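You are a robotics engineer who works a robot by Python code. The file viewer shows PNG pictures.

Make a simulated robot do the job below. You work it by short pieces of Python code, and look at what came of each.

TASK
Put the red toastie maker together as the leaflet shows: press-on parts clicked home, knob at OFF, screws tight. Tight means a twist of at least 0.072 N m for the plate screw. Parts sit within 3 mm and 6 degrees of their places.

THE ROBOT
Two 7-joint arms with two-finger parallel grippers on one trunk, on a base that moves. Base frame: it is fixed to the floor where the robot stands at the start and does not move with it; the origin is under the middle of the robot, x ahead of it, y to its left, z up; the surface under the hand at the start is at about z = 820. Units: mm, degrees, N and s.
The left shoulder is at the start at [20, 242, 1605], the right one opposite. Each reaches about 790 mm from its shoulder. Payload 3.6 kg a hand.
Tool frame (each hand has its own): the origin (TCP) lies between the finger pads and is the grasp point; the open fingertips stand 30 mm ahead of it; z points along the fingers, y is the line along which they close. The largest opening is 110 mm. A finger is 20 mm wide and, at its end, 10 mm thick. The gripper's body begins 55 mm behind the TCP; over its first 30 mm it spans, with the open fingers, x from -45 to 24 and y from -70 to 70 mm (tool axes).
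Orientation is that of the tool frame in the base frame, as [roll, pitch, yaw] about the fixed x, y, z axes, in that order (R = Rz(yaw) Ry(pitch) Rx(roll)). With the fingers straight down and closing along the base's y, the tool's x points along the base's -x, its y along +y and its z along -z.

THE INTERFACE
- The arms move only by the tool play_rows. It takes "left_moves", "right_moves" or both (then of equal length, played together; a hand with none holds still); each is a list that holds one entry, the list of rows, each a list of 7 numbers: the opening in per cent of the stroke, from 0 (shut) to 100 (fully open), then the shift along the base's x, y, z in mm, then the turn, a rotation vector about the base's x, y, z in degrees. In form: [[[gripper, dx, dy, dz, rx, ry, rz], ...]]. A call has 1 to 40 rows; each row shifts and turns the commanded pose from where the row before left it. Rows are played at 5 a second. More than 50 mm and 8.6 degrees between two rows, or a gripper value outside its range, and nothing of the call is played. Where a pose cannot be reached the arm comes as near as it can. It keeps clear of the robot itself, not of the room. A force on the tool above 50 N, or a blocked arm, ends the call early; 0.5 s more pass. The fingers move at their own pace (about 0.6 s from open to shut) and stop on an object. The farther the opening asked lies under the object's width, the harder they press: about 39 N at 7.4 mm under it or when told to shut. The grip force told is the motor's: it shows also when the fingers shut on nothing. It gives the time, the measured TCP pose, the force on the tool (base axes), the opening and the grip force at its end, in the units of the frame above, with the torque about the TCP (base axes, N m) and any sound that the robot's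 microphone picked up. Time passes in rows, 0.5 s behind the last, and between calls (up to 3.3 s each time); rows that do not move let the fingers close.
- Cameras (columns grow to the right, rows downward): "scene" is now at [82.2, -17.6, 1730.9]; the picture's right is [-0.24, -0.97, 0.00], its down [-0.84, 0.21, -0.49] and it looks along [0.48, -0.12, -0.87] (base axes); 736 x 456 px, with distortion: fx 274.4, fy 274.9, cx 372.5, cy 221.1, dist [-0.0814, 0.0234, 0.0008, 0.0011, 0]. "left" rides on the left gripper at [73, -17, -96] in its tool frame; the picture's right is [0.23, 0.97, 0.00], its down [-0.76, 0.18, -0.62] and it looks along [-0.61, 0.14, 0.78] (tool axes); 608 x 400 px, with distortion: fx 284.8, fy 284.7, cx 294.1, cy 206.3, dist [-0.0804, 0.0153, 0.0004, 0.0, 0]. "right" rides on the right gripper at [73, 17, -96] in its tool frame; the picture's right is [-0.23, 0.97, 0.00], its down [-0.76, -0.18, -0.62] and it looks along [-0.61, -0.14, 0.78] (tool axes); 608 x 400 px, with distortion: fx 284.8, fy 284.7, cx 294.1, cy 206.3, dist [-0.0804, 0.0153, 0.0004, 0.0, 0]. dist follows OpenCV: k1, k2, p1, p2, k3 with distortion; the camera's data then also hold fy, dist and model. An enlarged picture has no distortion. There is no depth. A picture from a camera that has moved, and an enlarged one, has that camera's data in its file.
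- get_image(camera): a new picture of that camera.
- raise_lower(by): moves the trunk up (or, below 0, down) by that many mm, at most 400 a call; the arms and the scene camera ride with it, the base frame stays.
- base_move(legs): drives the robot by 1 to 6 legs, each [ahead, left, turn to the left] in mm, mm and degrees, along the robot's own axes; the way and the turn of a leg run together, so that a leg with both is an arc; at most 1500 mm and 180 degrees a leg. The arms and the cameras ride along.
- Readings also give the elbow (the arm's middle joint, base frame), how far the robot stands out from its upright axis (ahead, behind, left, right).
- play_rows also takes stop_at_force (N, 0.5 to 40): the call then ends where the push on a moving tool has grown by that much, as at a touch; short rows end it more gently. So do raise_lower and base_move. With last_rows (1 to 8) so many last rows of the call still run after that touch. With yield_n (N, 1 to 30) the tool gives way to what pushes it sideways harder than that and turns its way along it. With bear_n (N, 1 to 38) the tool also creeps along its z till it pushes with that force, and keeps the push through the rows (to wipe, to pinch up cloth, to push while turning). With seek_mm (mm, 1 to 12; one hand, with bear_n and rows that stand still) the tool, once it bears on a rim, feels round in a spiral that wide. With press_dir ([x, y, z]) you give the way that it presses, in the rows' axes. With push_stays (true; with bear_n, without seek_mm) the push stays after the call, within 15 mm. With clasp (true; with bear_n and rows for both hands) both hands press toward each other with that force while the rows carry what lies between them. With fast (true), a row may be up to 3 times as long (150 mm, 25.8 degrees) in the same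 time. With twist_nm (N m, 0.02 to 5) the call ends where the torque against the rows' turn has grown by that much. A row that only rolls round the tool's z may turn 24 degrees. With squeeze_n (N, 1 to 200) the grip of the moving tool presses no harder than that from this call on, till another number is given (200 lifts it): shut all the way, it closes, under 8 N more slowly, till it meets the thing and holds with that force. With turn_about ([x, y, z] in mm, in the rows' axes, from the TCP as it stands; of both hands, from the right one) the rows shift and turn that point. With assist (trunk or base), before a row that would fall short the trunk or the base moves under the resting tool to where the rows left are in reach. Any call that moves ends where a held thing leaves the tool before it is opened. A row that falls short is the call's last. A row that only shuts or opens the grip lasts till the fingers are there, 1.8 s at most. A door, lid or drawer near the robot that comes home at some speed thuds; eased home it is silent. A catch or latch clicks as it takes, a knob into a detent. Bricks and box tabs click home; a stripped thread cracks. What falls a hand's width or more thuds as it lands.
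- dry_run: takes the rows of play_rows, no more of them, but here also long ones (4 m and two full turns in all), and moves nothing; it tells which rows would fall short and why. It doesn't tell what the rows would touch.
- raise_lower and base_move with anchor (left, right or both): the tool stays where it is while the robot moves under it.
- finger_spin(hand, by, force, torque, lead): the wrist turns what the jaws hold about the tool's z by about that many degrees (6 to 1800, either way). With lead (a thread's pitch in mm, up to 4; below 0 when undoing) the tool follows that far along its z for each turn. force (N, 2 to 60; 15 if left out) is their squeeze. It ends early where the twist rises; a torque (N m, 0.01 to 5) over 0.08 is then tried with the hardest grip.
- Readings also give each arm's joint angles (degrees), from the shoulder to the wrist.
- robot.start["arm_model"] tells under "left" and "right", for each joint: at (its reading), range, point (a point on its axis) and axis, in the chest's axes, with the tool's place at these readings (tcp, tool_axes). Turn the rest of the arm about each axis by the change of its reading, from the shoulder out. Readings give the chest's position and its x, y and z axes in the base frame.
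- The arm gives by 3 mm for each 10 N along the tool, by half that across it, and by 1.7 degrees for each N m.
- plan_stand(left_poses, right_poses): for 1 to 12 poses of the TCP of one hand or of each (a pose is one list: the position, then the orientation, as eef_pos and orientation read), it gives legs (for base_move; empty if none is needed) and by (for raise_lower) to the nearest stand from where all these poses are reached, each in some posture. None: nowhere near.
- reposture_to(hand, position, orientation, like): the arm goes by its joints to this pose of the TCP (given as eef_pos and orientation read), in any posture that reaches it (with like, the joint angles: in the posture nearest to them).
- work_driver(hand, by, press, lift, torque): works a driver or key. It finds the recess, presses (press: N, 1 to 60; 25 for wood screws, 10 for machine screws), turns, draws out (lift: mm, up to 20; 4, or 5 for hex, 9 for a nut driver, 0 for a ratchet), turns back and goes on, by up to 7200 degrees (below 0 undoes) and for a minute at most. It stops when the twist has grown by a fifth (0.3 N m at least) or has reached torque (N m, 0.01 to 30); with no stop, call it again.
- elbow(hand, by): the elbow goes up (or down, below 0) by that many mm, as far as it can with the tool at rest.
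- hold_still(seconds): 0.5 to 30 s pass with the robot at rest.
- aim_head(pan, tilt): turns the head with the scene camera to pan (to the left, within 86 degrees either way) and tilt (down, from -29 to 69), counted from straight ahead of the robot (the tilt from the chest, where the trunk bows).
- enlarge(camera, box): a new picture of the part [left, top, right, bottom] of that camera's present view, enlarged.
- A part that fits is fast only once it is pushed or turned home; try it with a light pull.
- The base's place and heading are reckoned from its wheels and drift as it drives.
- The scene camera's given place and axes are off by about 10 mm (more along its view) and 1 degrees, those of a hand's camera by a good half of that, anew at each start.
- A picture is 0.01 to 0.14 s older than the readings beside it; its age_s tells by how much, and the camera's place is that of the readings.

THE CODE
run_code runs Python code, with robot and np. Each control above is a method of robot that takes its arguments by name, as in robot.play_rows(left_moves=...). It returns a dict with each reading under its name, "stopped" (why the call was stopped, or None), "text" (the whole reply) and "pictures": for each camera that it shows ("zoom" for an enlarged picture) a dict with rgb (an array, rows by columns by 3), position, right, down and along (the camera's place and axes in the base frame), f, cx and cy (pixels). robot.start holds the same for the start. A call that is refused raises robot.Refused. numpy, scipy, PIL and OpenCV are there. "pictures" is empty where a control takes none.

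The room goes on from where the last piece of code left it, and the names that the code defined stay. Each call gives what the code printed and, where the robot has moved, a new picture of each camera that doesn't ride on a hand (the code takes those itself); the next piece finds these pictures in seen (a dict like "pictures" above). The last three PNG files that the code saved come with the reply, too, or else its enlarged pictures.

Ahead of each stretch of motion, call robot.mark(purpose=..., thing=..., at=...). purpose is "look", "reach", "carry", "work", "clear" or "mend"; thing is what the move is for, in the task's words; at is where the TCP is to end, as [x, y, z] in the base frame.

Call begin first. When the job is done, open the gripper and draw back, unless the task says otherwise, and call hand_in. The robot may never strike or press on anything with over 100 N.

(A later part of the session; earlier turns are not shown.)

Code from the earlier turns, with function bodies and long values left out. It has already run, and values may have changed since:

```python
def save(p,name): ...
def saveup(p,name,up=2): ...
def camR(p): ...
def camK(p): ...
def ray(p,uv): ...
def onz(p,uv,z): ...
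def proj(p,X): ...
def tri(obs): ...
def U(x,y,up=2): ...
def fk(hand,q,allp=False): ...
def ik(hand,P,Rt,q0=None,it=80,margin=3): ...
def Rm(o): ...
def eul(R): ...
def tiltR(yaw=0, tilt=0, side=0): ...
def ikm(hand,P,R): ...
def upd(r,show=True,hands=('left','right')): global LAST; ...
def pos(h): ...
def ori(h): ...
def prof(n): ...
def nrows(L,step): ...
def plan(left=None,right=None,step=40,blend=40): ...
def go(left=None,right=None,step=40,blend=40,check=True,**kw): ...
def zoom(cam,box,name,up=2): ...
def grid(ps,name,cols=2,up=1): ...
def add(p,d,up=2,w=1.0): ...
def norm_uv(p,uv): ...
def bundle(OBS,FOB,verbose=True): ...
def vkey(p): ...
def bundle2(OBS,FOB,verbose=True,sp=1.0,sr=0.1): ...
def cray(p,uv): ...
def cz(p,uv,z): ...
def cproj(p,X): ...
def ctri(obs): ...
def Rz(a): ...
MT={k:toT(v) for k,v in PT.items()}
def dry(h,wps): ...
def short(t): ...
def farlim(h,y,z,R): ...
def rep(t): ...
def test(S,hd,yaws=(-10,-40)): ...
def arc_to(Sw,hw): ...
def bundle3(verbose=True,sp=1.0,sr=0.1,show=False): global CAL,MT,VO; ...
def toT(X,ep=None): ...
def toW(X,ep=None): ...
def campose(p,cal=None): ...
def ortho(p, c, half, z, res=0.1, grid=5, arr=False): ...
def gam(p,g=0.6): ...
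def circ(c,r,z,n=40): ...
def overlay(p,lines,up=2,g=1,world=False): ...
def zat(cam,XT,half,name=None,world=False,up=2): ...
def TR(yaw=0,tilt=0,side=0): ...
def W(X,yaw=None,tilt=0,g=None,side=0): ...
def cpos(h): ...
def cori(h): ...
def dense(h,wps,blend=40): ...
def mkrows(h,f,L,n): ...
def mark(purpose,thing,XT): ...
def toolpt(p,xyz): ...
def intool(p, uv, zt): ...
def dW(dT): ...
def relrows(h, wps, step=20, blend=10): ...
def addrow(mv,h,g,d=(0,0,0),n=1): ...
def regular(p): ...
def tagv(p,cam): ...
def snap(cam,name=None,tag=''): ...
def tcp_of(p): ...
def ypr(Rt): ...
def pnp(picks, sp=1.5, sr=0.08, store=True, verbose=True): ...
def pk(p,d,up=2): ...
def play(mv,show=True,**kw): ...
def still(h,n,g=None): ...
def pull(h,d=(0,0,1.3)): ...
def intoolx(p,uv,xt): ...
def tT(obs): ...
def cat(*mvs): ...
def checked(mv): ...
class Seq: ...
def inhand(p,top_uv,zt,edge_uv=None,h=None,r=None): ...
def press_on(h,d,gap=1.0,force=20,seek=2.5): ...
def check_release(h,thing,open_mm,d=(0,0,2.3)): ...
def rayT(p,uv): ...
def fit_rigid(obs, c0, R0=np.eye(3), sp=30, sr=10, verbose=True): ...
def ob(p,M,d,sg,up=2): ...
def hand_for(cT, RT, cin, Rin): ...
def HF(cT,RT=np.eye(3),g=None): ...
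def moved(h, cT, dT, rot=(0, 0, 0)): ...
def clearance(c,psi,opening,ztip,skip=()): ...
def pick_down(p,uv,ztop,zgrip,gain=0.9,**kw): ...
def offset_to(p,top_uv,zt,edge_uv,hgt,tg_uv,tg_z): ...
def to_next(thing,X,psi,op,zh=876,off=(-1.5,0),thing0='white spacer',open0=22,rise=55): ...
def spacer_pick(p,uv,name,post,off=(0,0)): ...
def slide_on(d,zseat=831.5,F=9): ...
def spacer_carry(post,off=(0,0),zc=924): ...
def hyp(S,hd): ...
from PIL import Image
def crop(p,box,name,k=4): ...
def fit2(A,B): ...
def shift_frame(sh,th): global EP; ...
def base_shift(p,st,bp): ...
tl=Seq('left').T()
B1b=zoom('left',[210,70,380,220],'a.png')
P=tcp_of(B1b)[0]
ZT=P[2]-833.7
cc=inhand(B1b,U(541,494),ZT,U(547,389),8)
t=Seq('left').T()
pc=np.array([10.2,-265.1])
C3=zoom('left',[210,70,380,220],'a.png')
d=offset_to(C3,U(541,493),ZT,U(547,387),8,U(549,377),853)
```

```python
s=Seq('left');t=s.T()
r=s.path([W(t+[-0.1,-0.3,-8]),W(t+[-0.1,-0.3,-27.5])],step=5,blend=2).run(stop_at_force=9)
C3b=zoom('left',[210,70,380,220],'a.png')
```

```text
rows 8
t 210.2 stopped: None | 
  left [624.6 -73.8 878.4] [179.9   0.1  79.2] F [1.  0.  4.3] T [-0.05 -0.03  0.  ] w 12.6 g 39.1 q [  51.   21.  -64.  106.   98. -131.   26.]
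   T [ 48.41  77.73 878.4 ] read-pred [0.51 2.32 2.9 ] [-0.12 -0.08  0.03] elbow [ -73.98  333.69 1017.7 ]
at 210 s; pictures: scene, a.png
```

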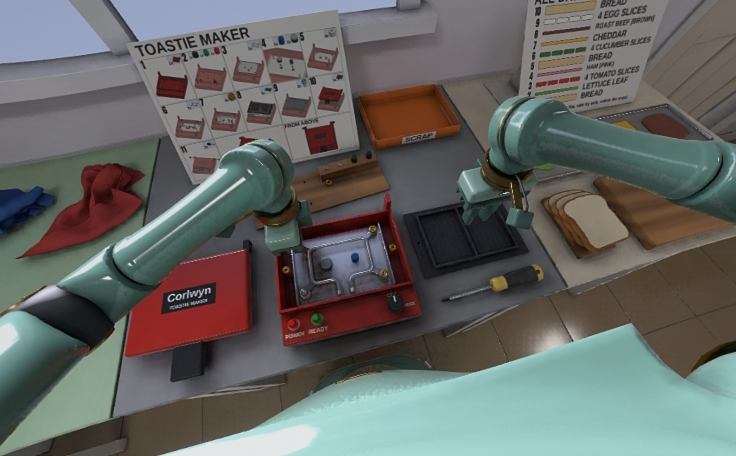

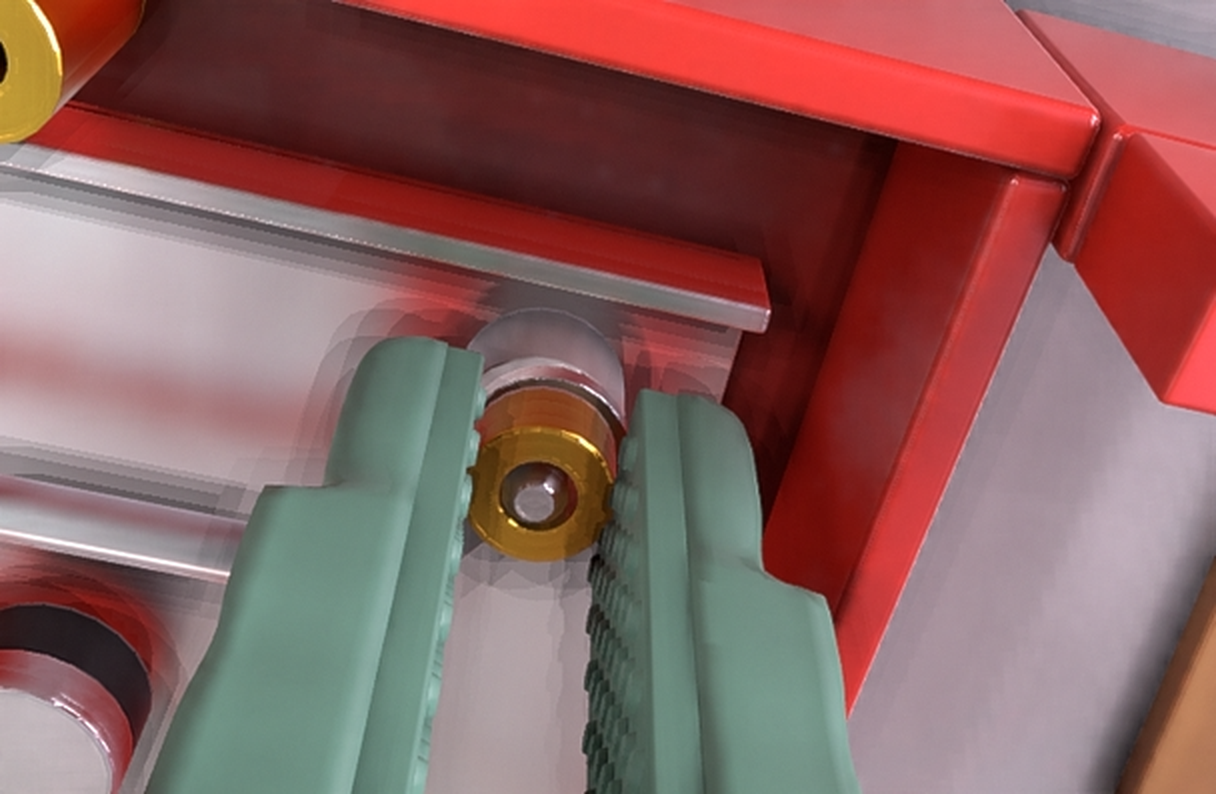

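```python
mark('clear','brass collar',[48,76,910])
Seq('left').grip(21).run(check=False,show=False)
b=MT['b2'];mark('reach','brass collar',[b[0]-3,b[1],857.5])
s=Seq('left');t=s.T()
r=s.path([W([t[0],t[1],t[2]+34],-90,0,21),W([72,63,932],-76,0,22),W([b[0]-30,b[1]+6,925],0,0,25),W([b[0]-4,b[1]-1,883],7,0,25)],step=36,blend=20).run()
B2=zoom('left',[190,50,410,230],'a.png')
```

```text
rows 1
rows 20
t 216.3 stopped: None | 
  left [ 753.3 -184.1  884.3] [-180.     0.1  176.2] F [-0.3  0.8 -0.6] T [-0.04  0.03 -0.02] w 24.6 g 0.2 q [  70.   -4.  -68.   51.   90. -109.   91.]
   T [195.54  -6.42 884.3 ] read-pred [-1.24 -0.51  1.3 ] [-0.01 -0.1   0.03] elbow [ -10.38  198.74 1092.9 ]
at 216 s; pictures: scene, a.png
```

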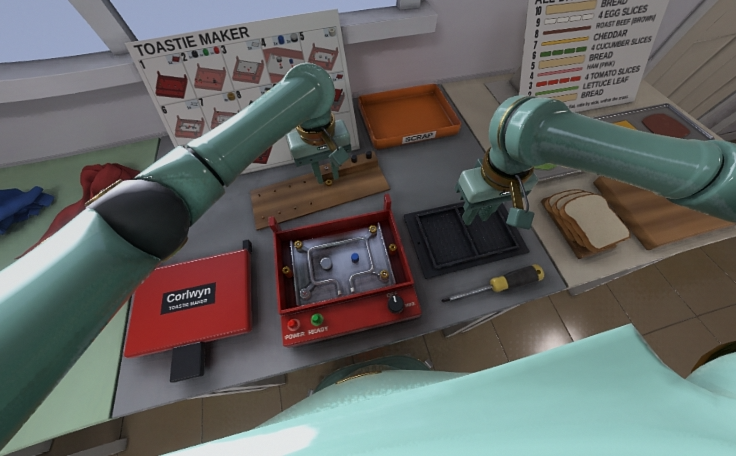

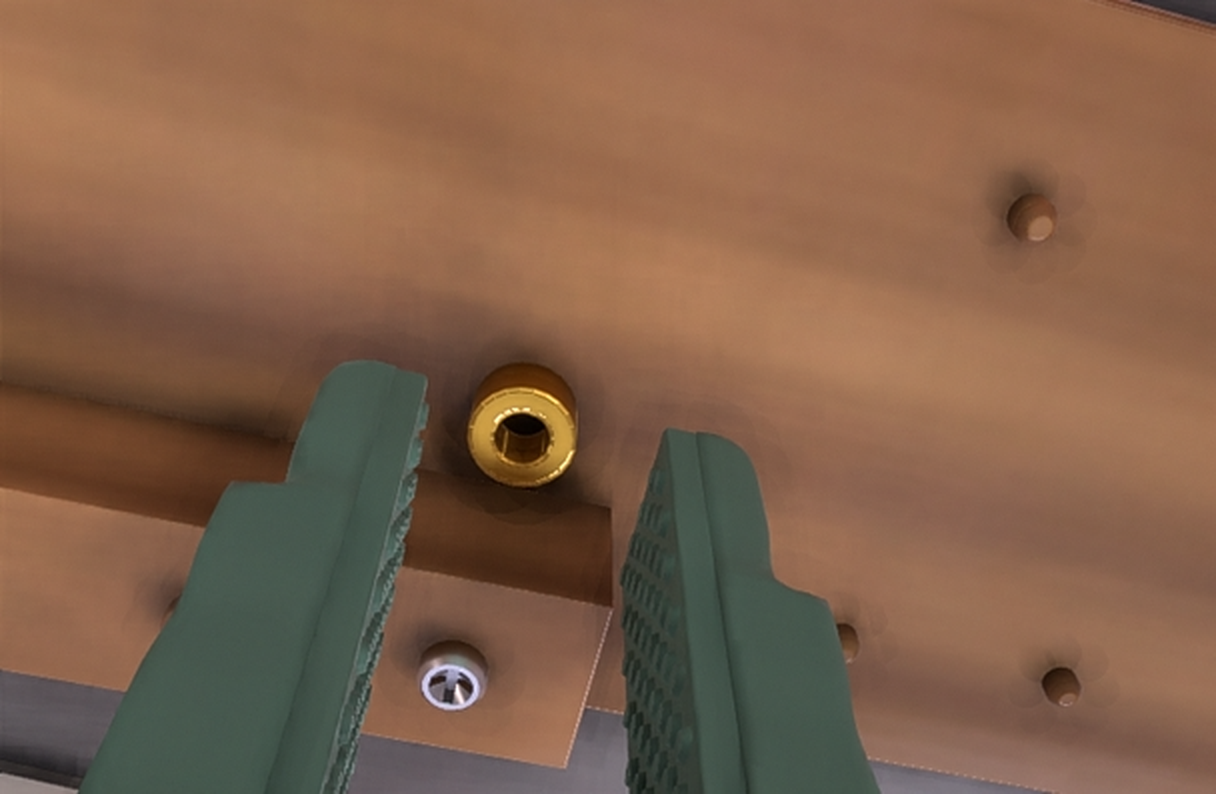

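```python
pnp(pk(B2,{'b2':(522,437),'s1':(451,687),'peg7':(1039,227),'peg2':(1068,697)}))
P=tcp_of(B2)[0];X=toT(cz(B2,U(522,437),833.6));print(P,X,toT(cpos('left')),toT(cz(B2,U(610,607),850.5)),toT(cz(B2,U(0,489),850.5)))
d=X-P+[-2.5,-0.3,0];d[2]=857-P[2];d[:2]*=0.9;print(d)
s=Seq('left');t=s.T();s.path([W(t+d*[1,1,0.3]),W(t+d)],step=10,blend=3).grip(0).run()
B2b=zoom('left',[210,70,380,220],'a.png')
```

```text
pnp [ 0.    0.   -0.05  0.39  0.93 -1.5 ] res [ 0.3 -0.8  0.1  0.2  0.3  0.1 -0.8  0.3]
[196.2   -4.47 882.63] [200.77  -4.94 833.6 ] [196.78  -5.91 883.  ] [210.64  10.61 850.5 ] [219.6  -61.73 850.5 ]
[  1.87  -0.7  -25.63]
rows 5
t 217.9 stopped: None | 
  left [ 756.2 -184.   857.9] [-180.     0.1  176.2] F [ 1.2 -0.3 -0.2] T [-0.02  0.01 -0.05] w 12.7 g 39.1 q [  69.   -6.  -69.   45.   86. -104.   86.]
   T [198.37  -5.77 857.9 ] read-pred [-0.28  0.83  0.53] [-0.01 -0.1   0.03] elbow [ -18.13  184.43 1084.9 ]
at 218 s; pictures: scene, a.png
```

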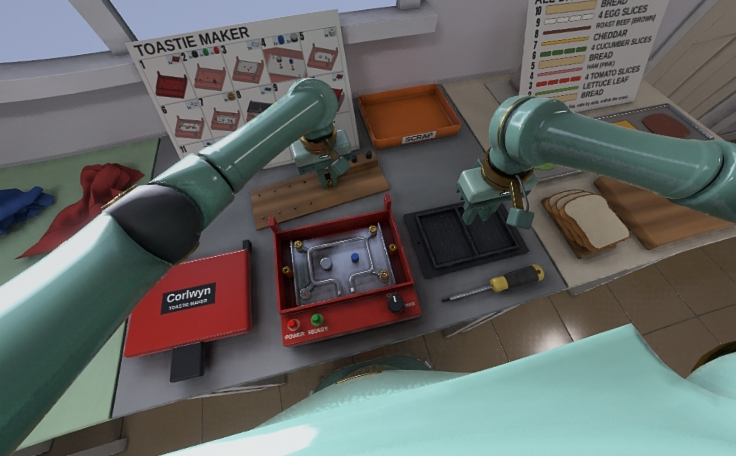

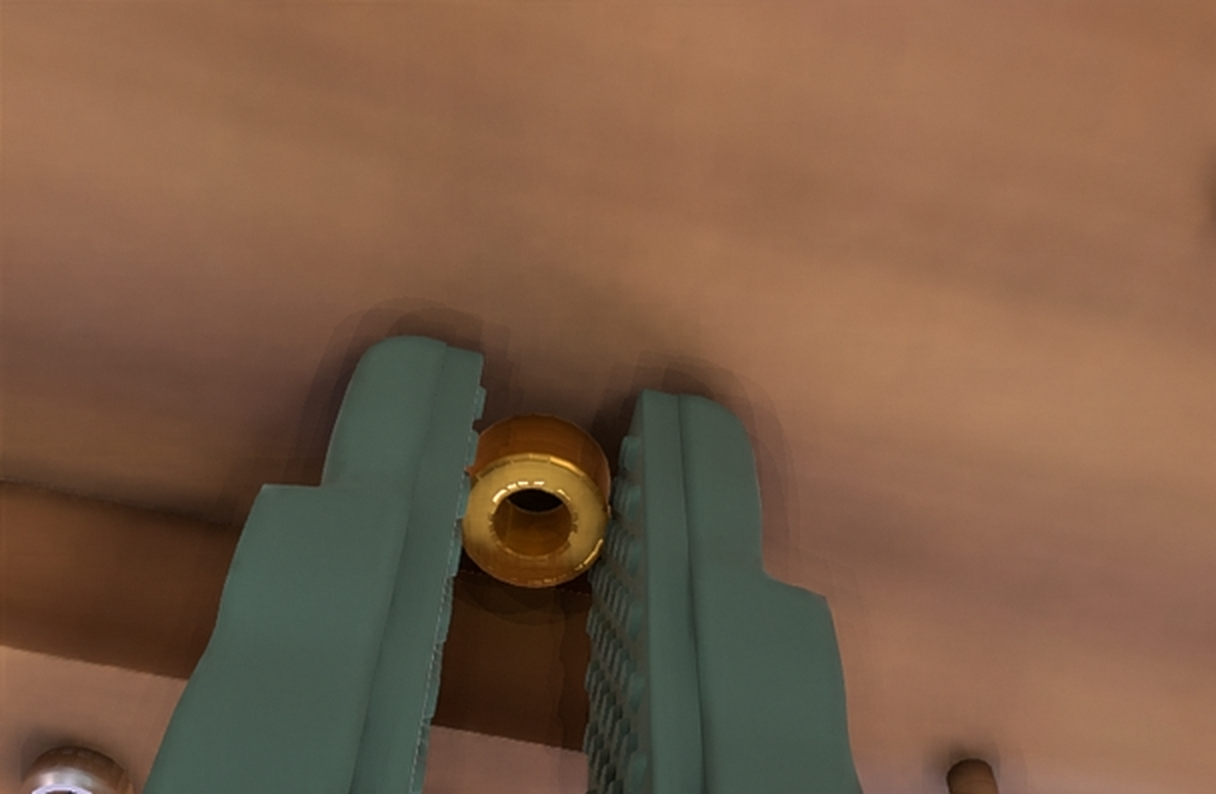

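```python
ZT=857.3-833.6
cc=inhand(B2b,U(535,520),ZT,U(541,415),8)
mark('carry','brass collar',[-48,77,877])
s=Seq('left');t=s.T()
r=s.path([W(t+[-2,0,32],7),W([155,10,928],-10),W([-25,70,928],-80),W([-48,75-cc[0]-1,902],-90)],step=36,blend=25).run()
C4=zoom('left',[210,70,380,220],'a.png')
```

```text
top [-1.96  0.03 23.7 ] bottom edge dist 6.44
rows 19
t 222.1 stopped: None | 
  left [529.8 -57.2 903.9] [179.8   0.3  79.4] F [-0.3 -0.3 -0.2] T [-0.03 -0.01  0.  ] w 12.6 g 38.8 q [  53.   26.  -74.  126.  106. -136.   50.]
   T [-47.82  76.22 903.9 ] read-pred [0.18 0.26 1.9 ] [-0.33 -0.14  0.23] elbow [ -78.71  353.66 1025.7 ]
at 222 s; pictures: scene, a.png
```

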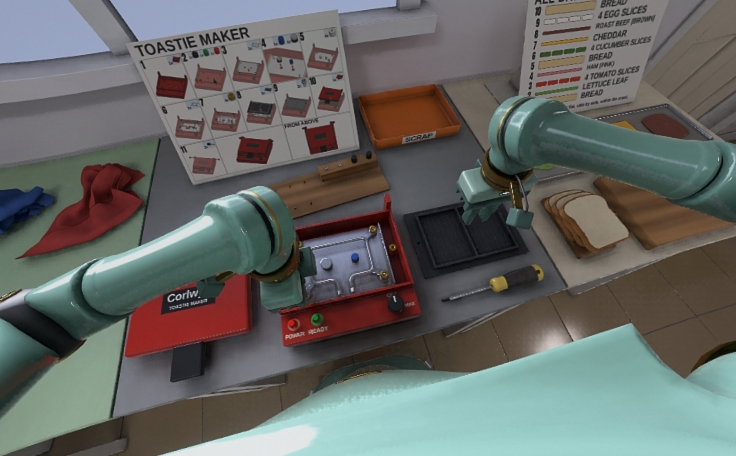

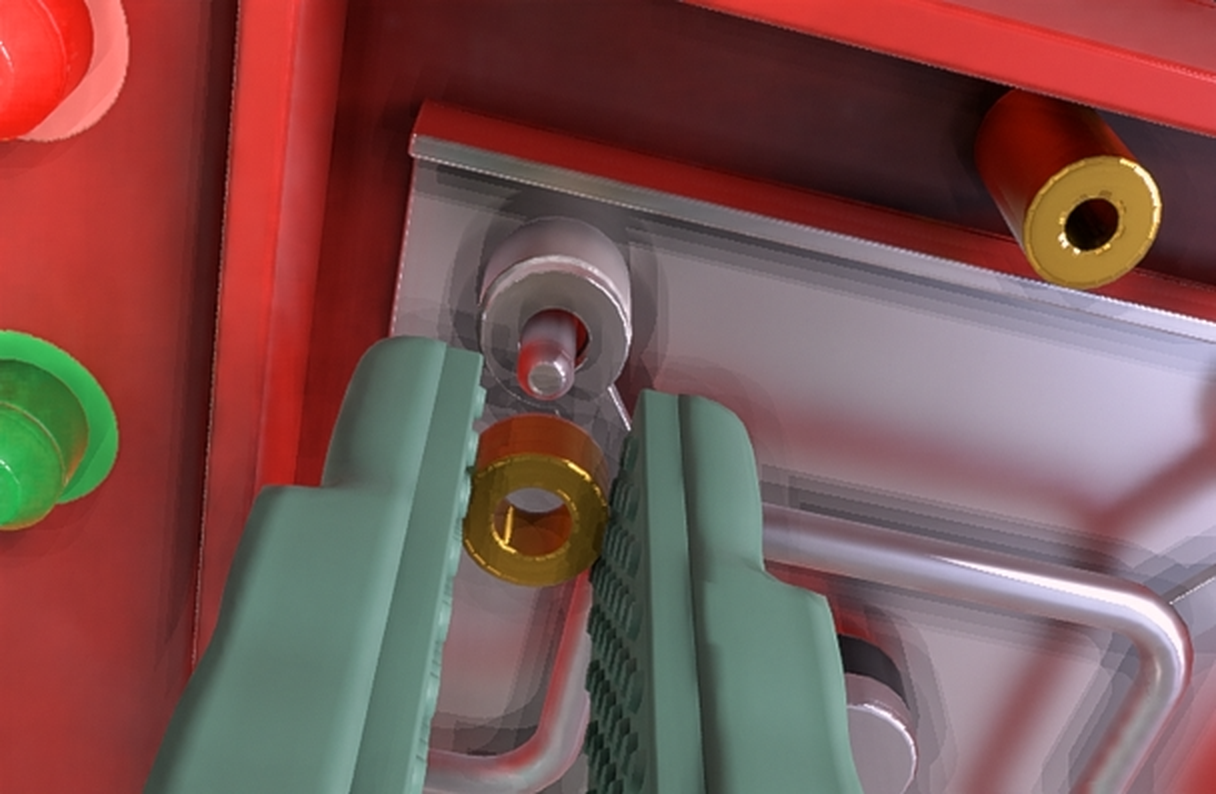

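```python
pnp(pk(C4,{'postFL':(547,377),'bossL':(1093,222)}))
d=offset_to(C4,U(535,519),ZT,U(541,414),8,U(547,377),853)
if np.linalg.norm(d[:2])<2.5:
    s=Seq('left');t=s.T();e=d*0.85
    r=s.path([W(t+[e[0],e[1],-8]),W(t+[e[0],e[1],d[2]-10.5])],step=5,blend=2).run(stop_at_force=9)
    C4b=zoom('left',[210,70,380,220],'a.png')
```

```text
pnp [ 0.   -0.01 -0.03 -0.16 -0.42 -1.1 ] res [-0.  -1.1  0.   1. ]
top [-1.86  0.01 23.7 ] bottom edge dist 6.44
tcp [-47.73  75.34 902.09] [-89.77   0.11  -0.26] cmd [-48.    75.96 902.  ] part [-47.65  73.34 870.4 ] target [-47.9   75.17 853.  ] d [ -0.25   1.83 -17.4 ]
rows 8
t 224.2 stopped: None | 
  left [530.4 -55.5 877.3] [179.8   0.3  79.1] F [ 0.1 -0.4  4.7] T [-0.02  0.02  0.01] w 12.6 g 39.3 q [  48.   26.  -73.  124.   98. -134.   44.]
   T [-47.56  78.   877.3 ] read-pred [0.66 0.48 3.2 ] [-0.33 -0.14 -0.07] elbow [ -96.01  355.75 1006.3 ]
at 224 s; pictures: scene, a.png
```

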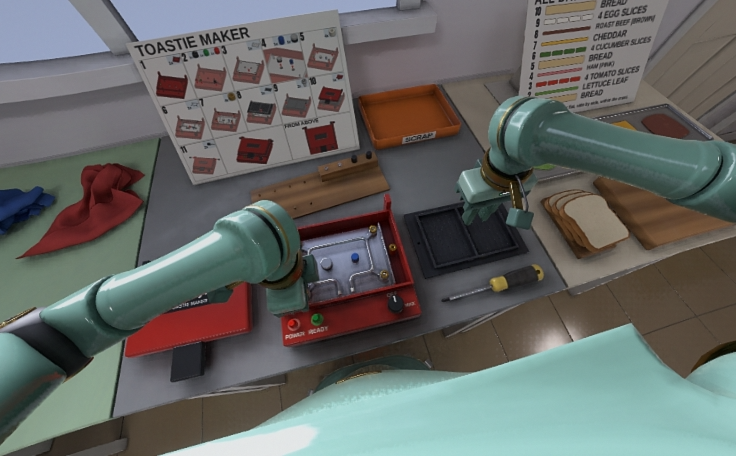

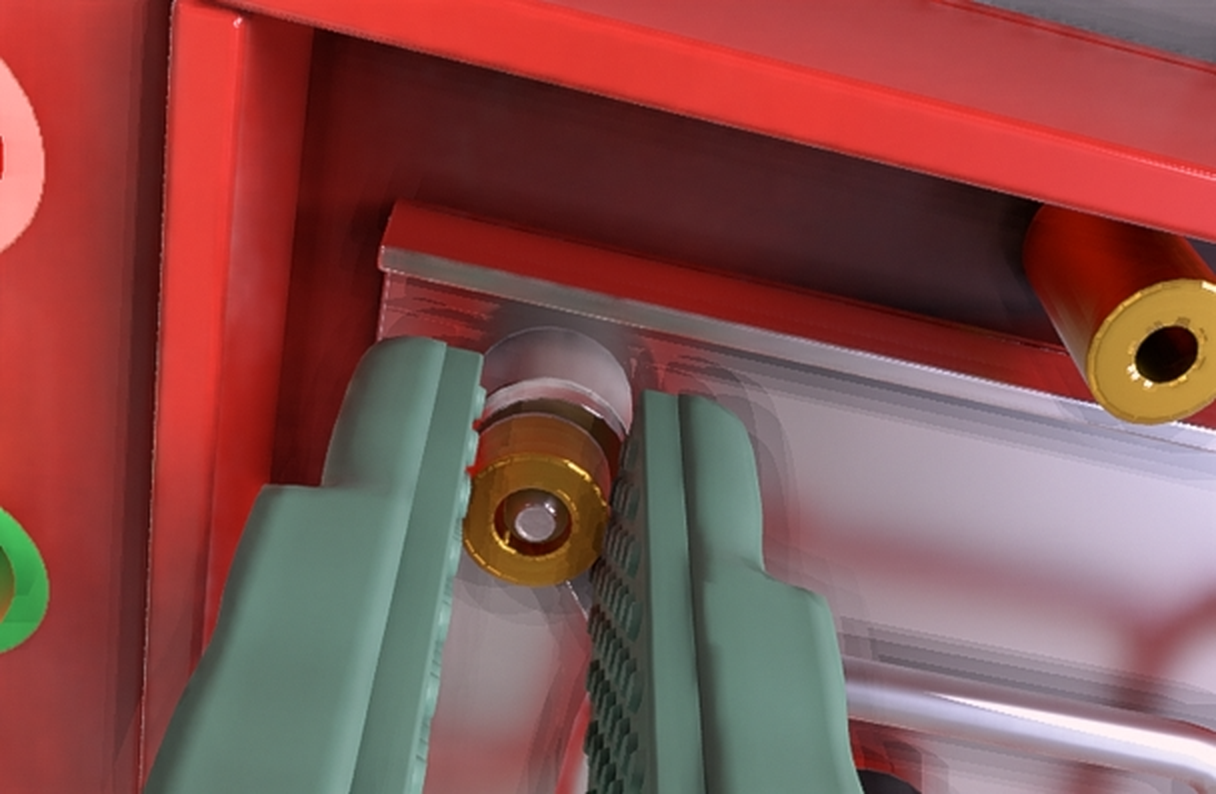

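```python
G1=zoom('right',[90,0,500,240],'a.png');S40=zat('scene',[10,-265,825],105,'b.png')
save(gam(G1,0.6),'x.png')
def big(p,name,g=0.6,k=2):
    I=Image.fromarray(gam(p,g)['rgb']);I.resize((I.width*k,I.height*k),Image.LANCZOS).save(name)
big(G1,'a.png');big(S40,'b.png')
import os;os.remove('x.png')
```

```text
at 224 s; pictures: a.png, b.png
```

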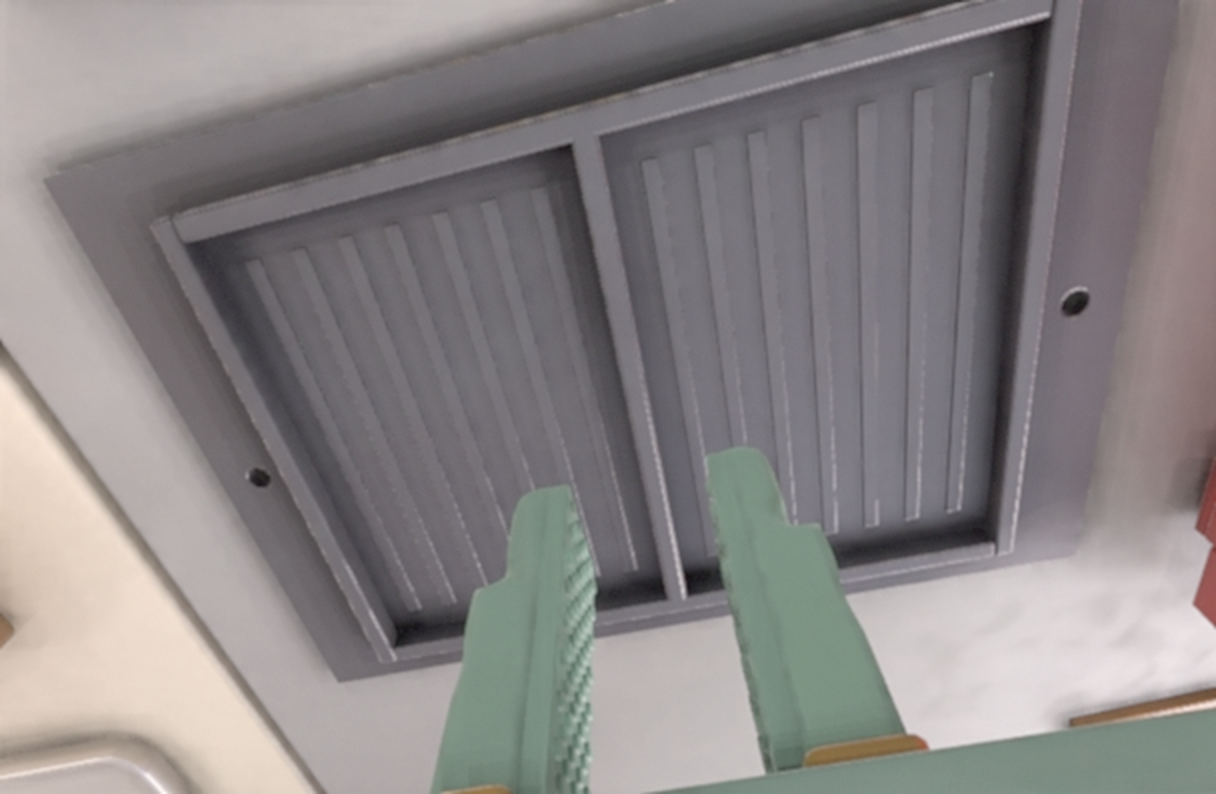

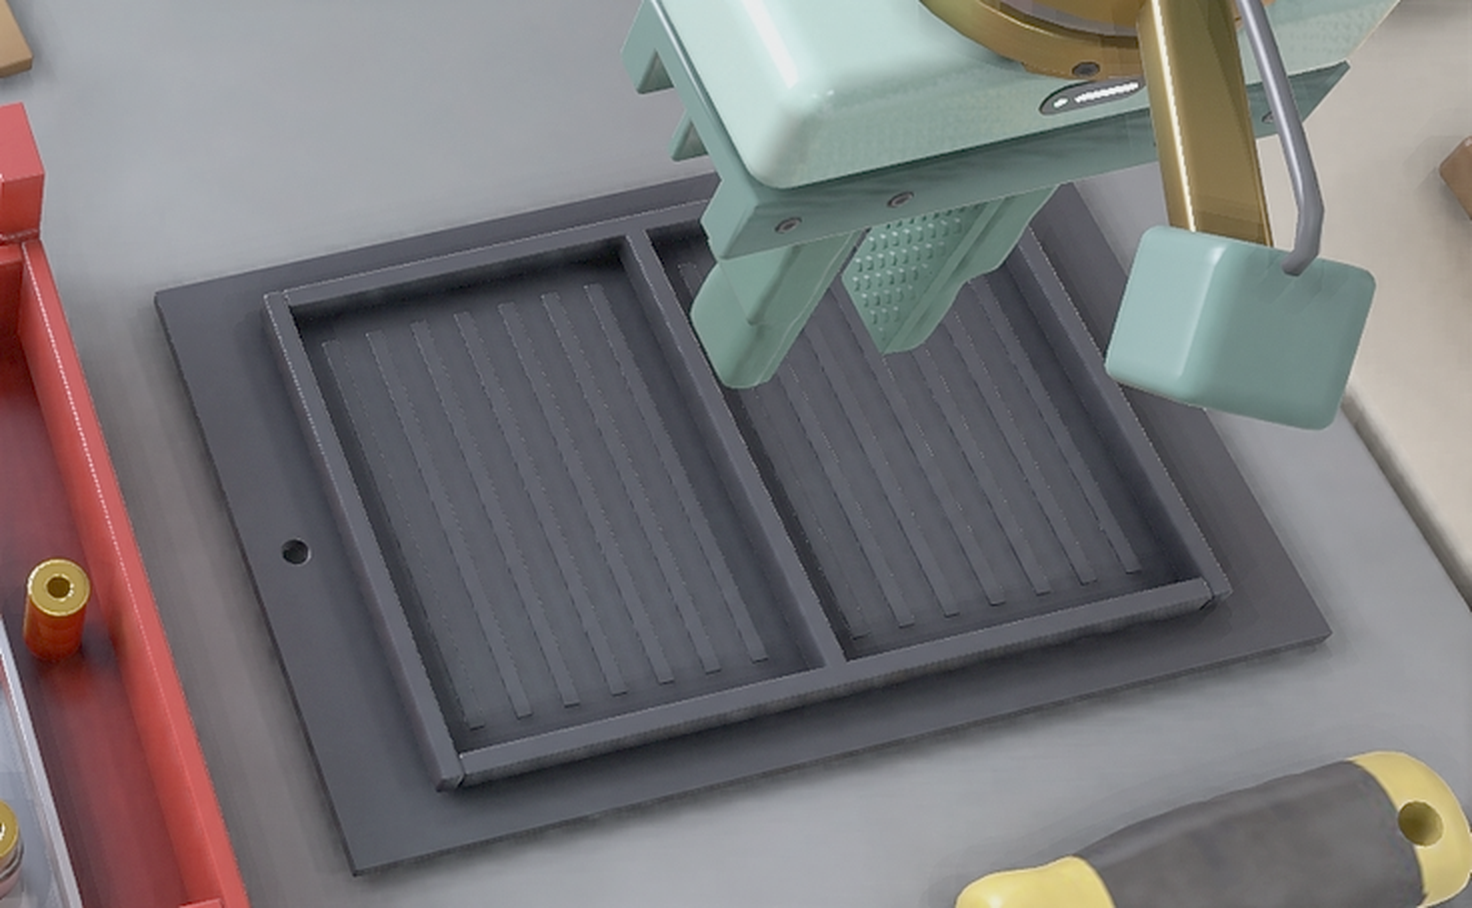

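```python
pnp(pk(S40,{'plholeL':(295,551),'bossR':(58,586)}))
for n,a,b in [('holeL',(1075,302),(295,551)),('cFR',(47,180),(1332,632)),('cBL',(1073,553),(155,293)),('divF',(586,139),(837,664)),('divB',(677,599),(636,233.5)),('rimFR',(151,226),(1229,593)),('rimBL',(1013,552),(263,296)),('rib',(652,160),(760,660))]:
    print(n,tT([(G1,U(*a)),(S40,U(*b))]))
for z in(823.5,824.5):
    hl=toT(cz(G1,U(1075,302),z));hr=toT(cz(G1,U(259,477),z));print(z,hl,hr,(hl+hr)/2,np.linalg.norm(hl-hr),np.degrees(np.arctan2(-(hl-hr)[0],(hl-hr)[1])))
    print([toT(cz(G1,U(*a),z)).round(1) for a in((47,180),(338,681),(1073,553))],[toT(cz(S40,U(*a),z)).round(1) for a in((155,293),(354,869),(1332,632))])
print(tcp_of(G1)[0],ypr(tcp_of(G1)[1]))
```

```text
pnp [-0.01 -0.    0.01 -0.06 -0.31 -0.24] res [-0.7 -0.7  0.8  0.7]
holeL (array([   7.62, -162.45,  823.98]), array([0.17, 1.08]))
cFR (array([ -63.3 , -377.57,  827.07]), array([0.1 , 0.83]))
cBL (array([  81.66, -150.76,  822.16]), array([0.18, 0.92]))
divF (array([ -48.11, -265.9 ,  834.1 ]), array([0.03, 0.31]))
divB (array([  66.57, -265.1 ,  832.4 ]), array([0.02, 0.12]))
rimFR (array([ -51.48, -358.03,  832.6 ]), array([0.07, 0.65]))
rimBL (array([  69.7 , -172.81,  832.61]), array([0.08, 0.52]))
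rib (array([ -40.88, -253.71,  826.03]), array([0.03, 0.29]))
823.5 [   7.64 -162.24  823.5 ] [  10.06 -368.85  823.5 ] [   8.85 -265.55  823.5 ] 206.6253490753685 0.6725440967298418
[array([ -63.2, -379.7,  823.5]), array([  83.1, -378.6,  823.5]), array([  80.4, -151.5,  823.5])] [array([  81.9, -150.7,  823.5]), array([ -64.9, -152.2,  823.5]), array([ -62.4, -381.1,  823.5])]
824.5 [   7.24 -162.75  824.5 ] [   9.65 -368.27  824.5 ] [   8.45 -265.51  824.5 ] 205.53388252832178 0.6725440967298474
[array([ -63.2, -379.1,  824.5]), array([  82.3, -377.9,  824.5]), array([  79.6, -152.1,  824.5])] [array([  81.4, -150.5,  824.5]), array([ -65.1, -151.9,  824.5]), array([ -62.6, -380.4,  824.5])]
[   8.3  -265.85  913.6 ] [ 1.22  0.16 -0.05]
at 224 s; pictures: none, as the robot has not moved
```

```python
mark('clear','brass collar',[-48,77,912])
Seq('left').grip(21).run(check=False,show=False)
mark('reach','griddle plate',[8.7,-265.5,857.3])
t=Seq('left').T();tr=Seq('right').T();b=MT['s1'];print(b,MT['s2'])
d=np.array([8.7,-265.5,857.3])-tcp_of(G1)[0]
r=go(left=[W([t[0],t[1],t[2]+36],-90,0,21),W([-15,70,935],-90,0,21),W([b[0]-35,b[1]+12,935],-90,0,20),W([b[0],b[1]-1,905],-90,0,20)],
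     right=[W(tr+d*[1,1,0.4],0.6,0,18),W(tr+d,0.6,0,16)],step=36,blend=20)
G2=zoom('right',[90,0,500,240],'a.png');big(G2,'a.png');S41=zat('scene',[0,0,845],125,'b.png');SC1=zoom('left',[190,50,410,230],'c.png')
```

```text
rows 1
[226.94  -4.84 853.98] [230.57 -36.57 854.07]
t 228.2 stopped: None | 
  left [ 784.5 -187.6  907.5] [-179.8    0.2   78.9] F [ 0.7 -0.1  0.2] T [-0.01  0.   -0.02] w 20.6 g 0.0 q [  72.  -11.  -54.   35.   80. -111.  -16.]
  right [ 523.2 -402.6  856. ] [-179.9    0.   170.1] F [-0.2 -0.2  0.4] T [-0.01 -0.01  0.  ] w 16.6 g 0.1 q [  43.   58.  -61.  120.   91. -105.   89.]
   T [226.84  -3.99 907.5 ] read-pred [-0.1   1.85  2.5 ] [-0.16  0.23 -0.27] elbow [ -12.56  163.3  1112.6 ]
   T [  10.6  -264.26  856.  ] read-pred [-0.    0.48 -2.7 ] [-0.1   0.02  0.33] elbow [-169.36 -491.74 1076.8 ]
at 228 s; pictures: scene, a.png, b.png, c.png
```

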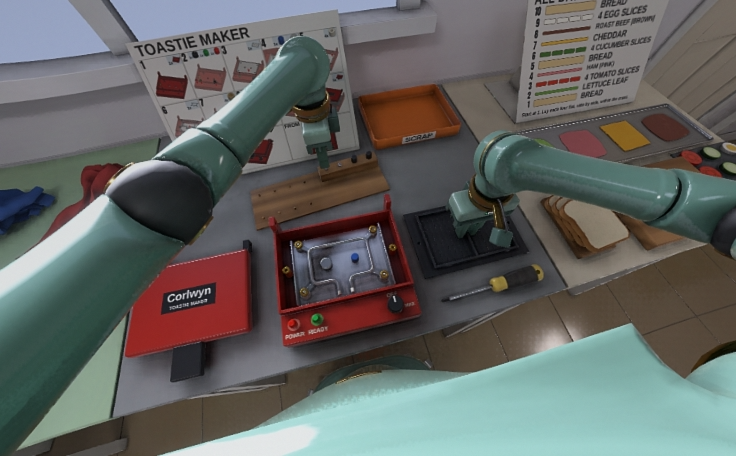

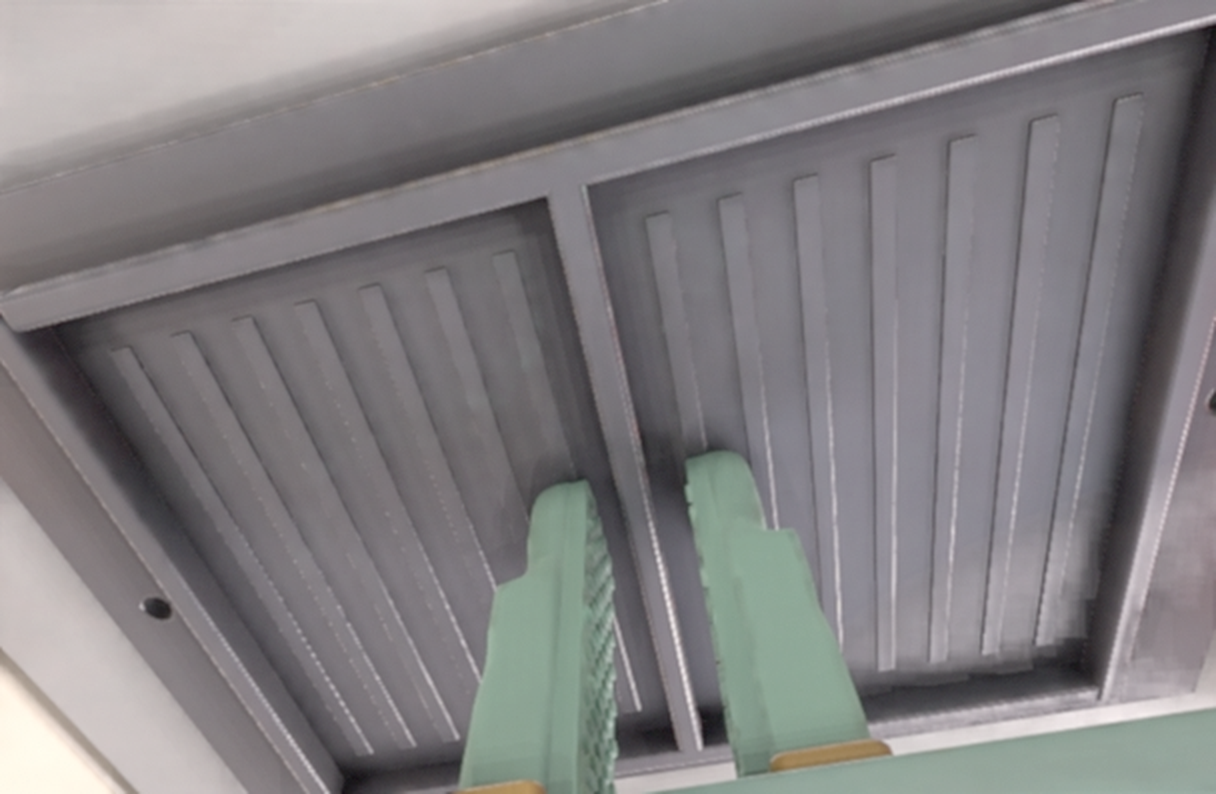

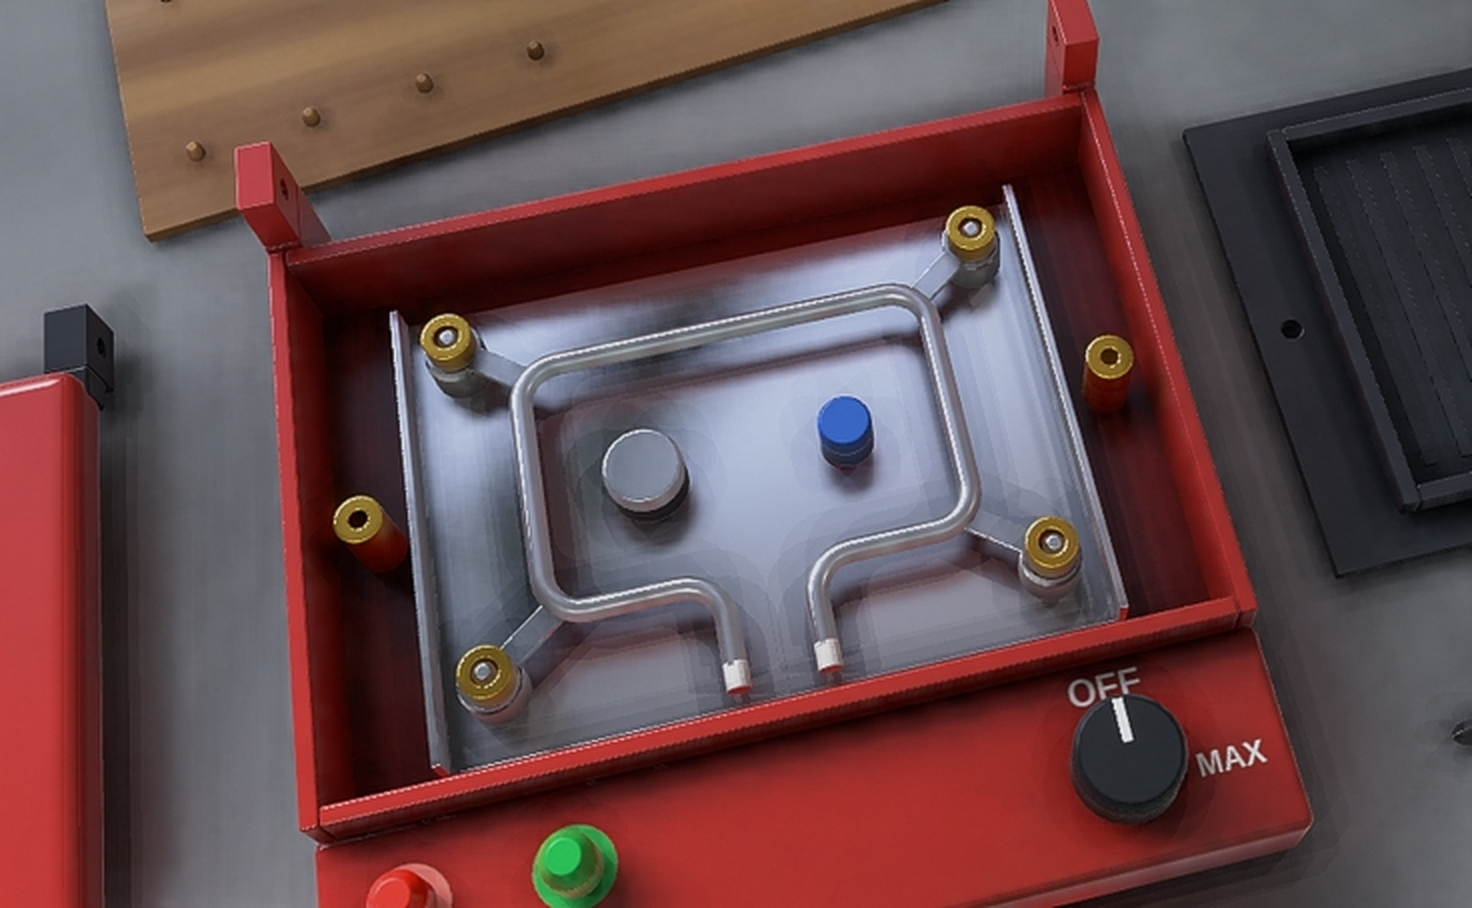

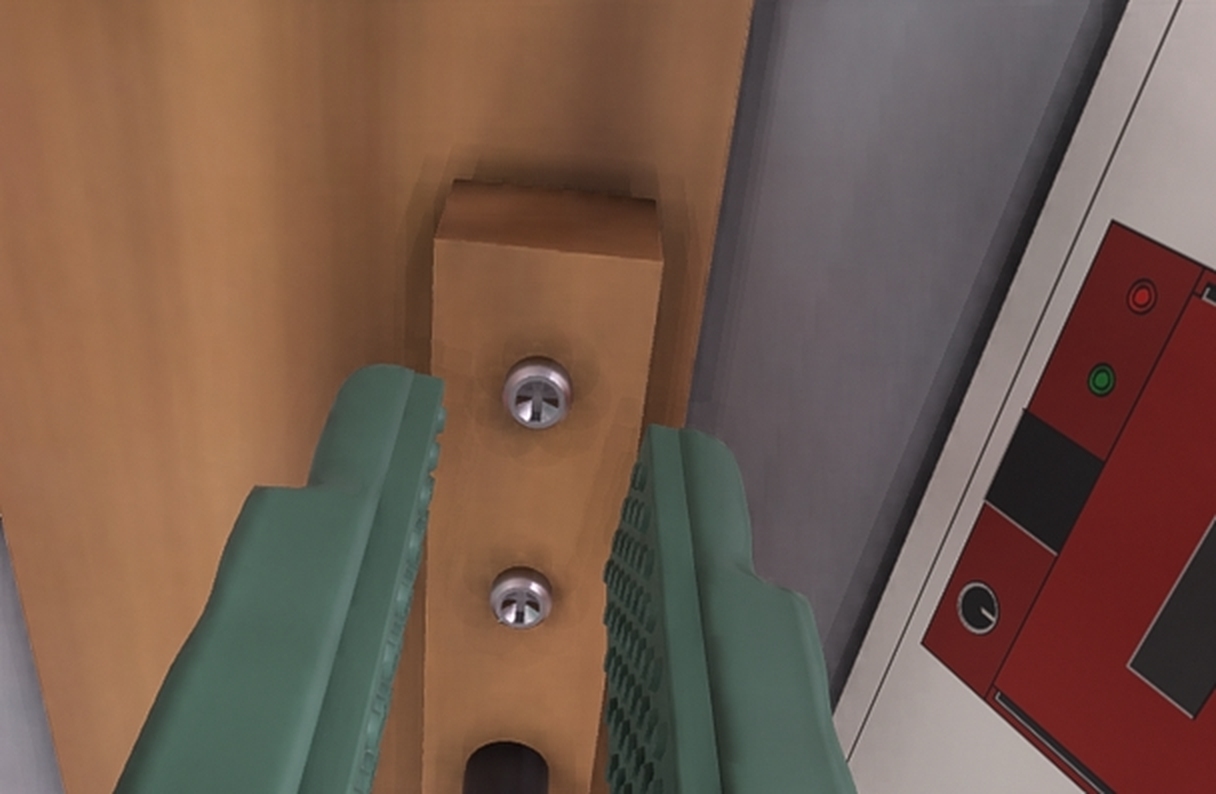

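```python
Seq('right').grip(0).run(check=False)
G3=zoom('right',[50,0,560,290],'a.png');big(G3,'a.png')
base_shift(S41,{'peg4':(195,149),'peg5':(311,115),'plholeL':(1292,329)},{'bossL':(358,519),'bossR':(1109,356),'postBL':(447,337),'postFL':(484,671),'postFR':(1052,542),'postBR':(970,228)})
```

```text
rows 1
t 228.7 stopped: None | 
  right [ 520.7 -403.6  856.4] [-179.9    0.   170. ] F [-0.2 -0.4  0.4] T [-0.05 -0.03 -0.04] w 4.6 g 39.1 q [  43.   58.  -61.  121.   91. -105.   89.]
   T [   8.34 -265.72  856.4 ] read-pred [-2.27 -0.97 -2.3 ] [-0.1   0.02  0.23] elbow [-170.43 -491.43 1077.9 ]
pnp [ 0.02 -0.03 -0.03  0.19  0.2   0.86] res [ 0.3 -0.4 -0.6 -0.1  0.1  0.4]
shift [0.93 1.02] yaw 0.0500252334350055 res [0.1 0.3 0.4 0.3 0.3 0.2]
at 229 s; pictures: scene, a.png
```

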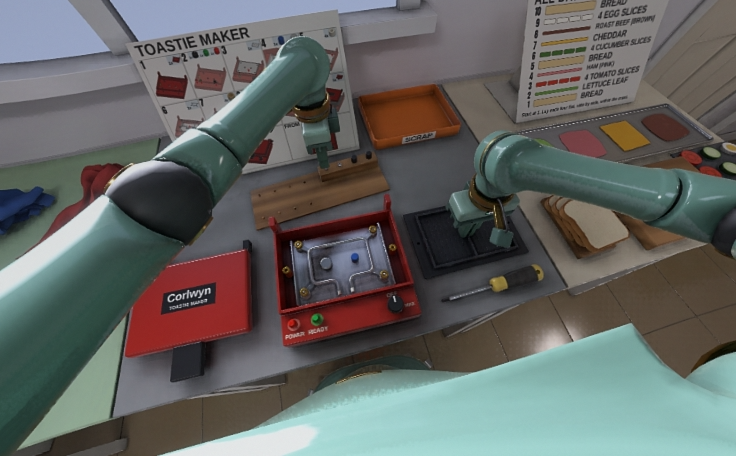

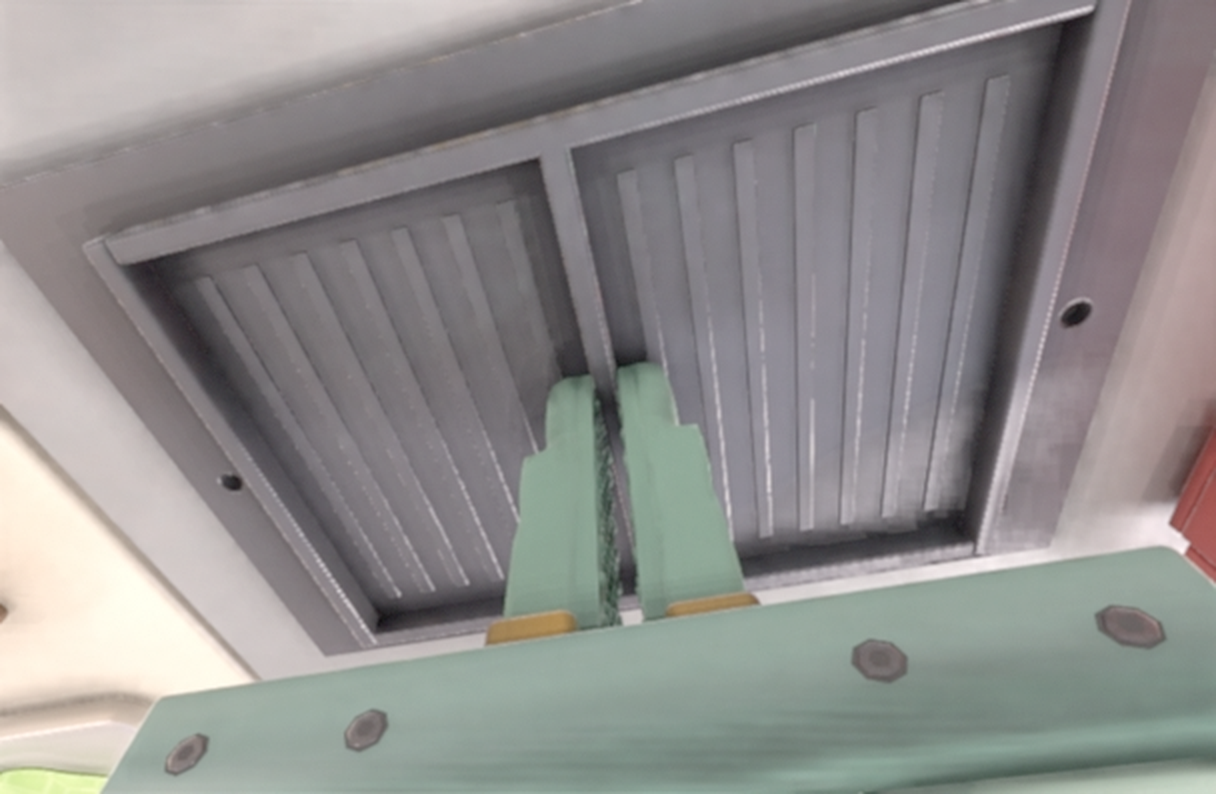

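```python
PM={'hL':(0,103,0),'hR':(0,-103,0),'dF':(-57.3,0,9.3),'dB':(57.3,0,9.3),'cFL':(-73.4,114.3,0),'cFR':(-73.4,-114.3,0),'cBL':(73.4,114.3,0),'cBR':(73.4,-114.3,0),'rFR':(-61,-92.5,9),'rBR':(61,-92.5,9),'rBL':(61,92.5,9),'rFL':(-61,92.5,9)}
c,R=fit_rigid(ob(G3,PM,{'hL':(1076,312),'hR':(230,482),'dF':(555,153),'cBR':(326,655)},0.3),[8.7,-265.6,824],Rz(0.67),sr=0.3)
P,Rt=tcp_of(G3);cin=Rt.T@(c-P);Rin=Rt.T@R;print(cin,Rin.round(3),P,ypr(Rt))
mark('carry','griddle plate',[0,0,890])
s=Seq('right');t=s.T()
r=s.path([W(t+[-2,0,25]),HF([2,-225,902]),HF([0,-30,902]),HF([0,0,875])],step=30,blend=25).run()
G4=zoom('right',[50,0,560,290],'a.png');big(G4,'a.png');S42=zat('scene',[0,0,860],125,'b.png');big(S42,'b.png',0.75)
```

```text
rigid [   8.94 -264.92  824.26] rot [-0.07  0.39  0.71] res [0.4 2.1 1.3 0.8]
[-0.29  0.24 32.15] [[-1.   -0.   -0.01]
 [-0.    1.   -0.  ]
 [ 0.01 -0.   -1.  ]] [   8.66 -265.07  856.4 ] [ 0.82 -0.02 -0.16]
rows 15
t 232.2 stopped: None | 
  right [ 560.6 -139.8  904.3] [-179.7    0.4  169.6] F [-0.4 -0.2 -4.4] T [ 0.01  0.01 -0.01] w 4.6 g 38.4 q [  63.   13.  -80.  109.  104. -126.  134.]
   T [ -2.05   0.88 904.3 ] read-pred [-1.56  1.07 -2.84] [-0.21  0.    0.32] elbow [ -29.87 -279.95 1055.1 ]
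at 232 s; pictures: scene, a.png, b.png
```

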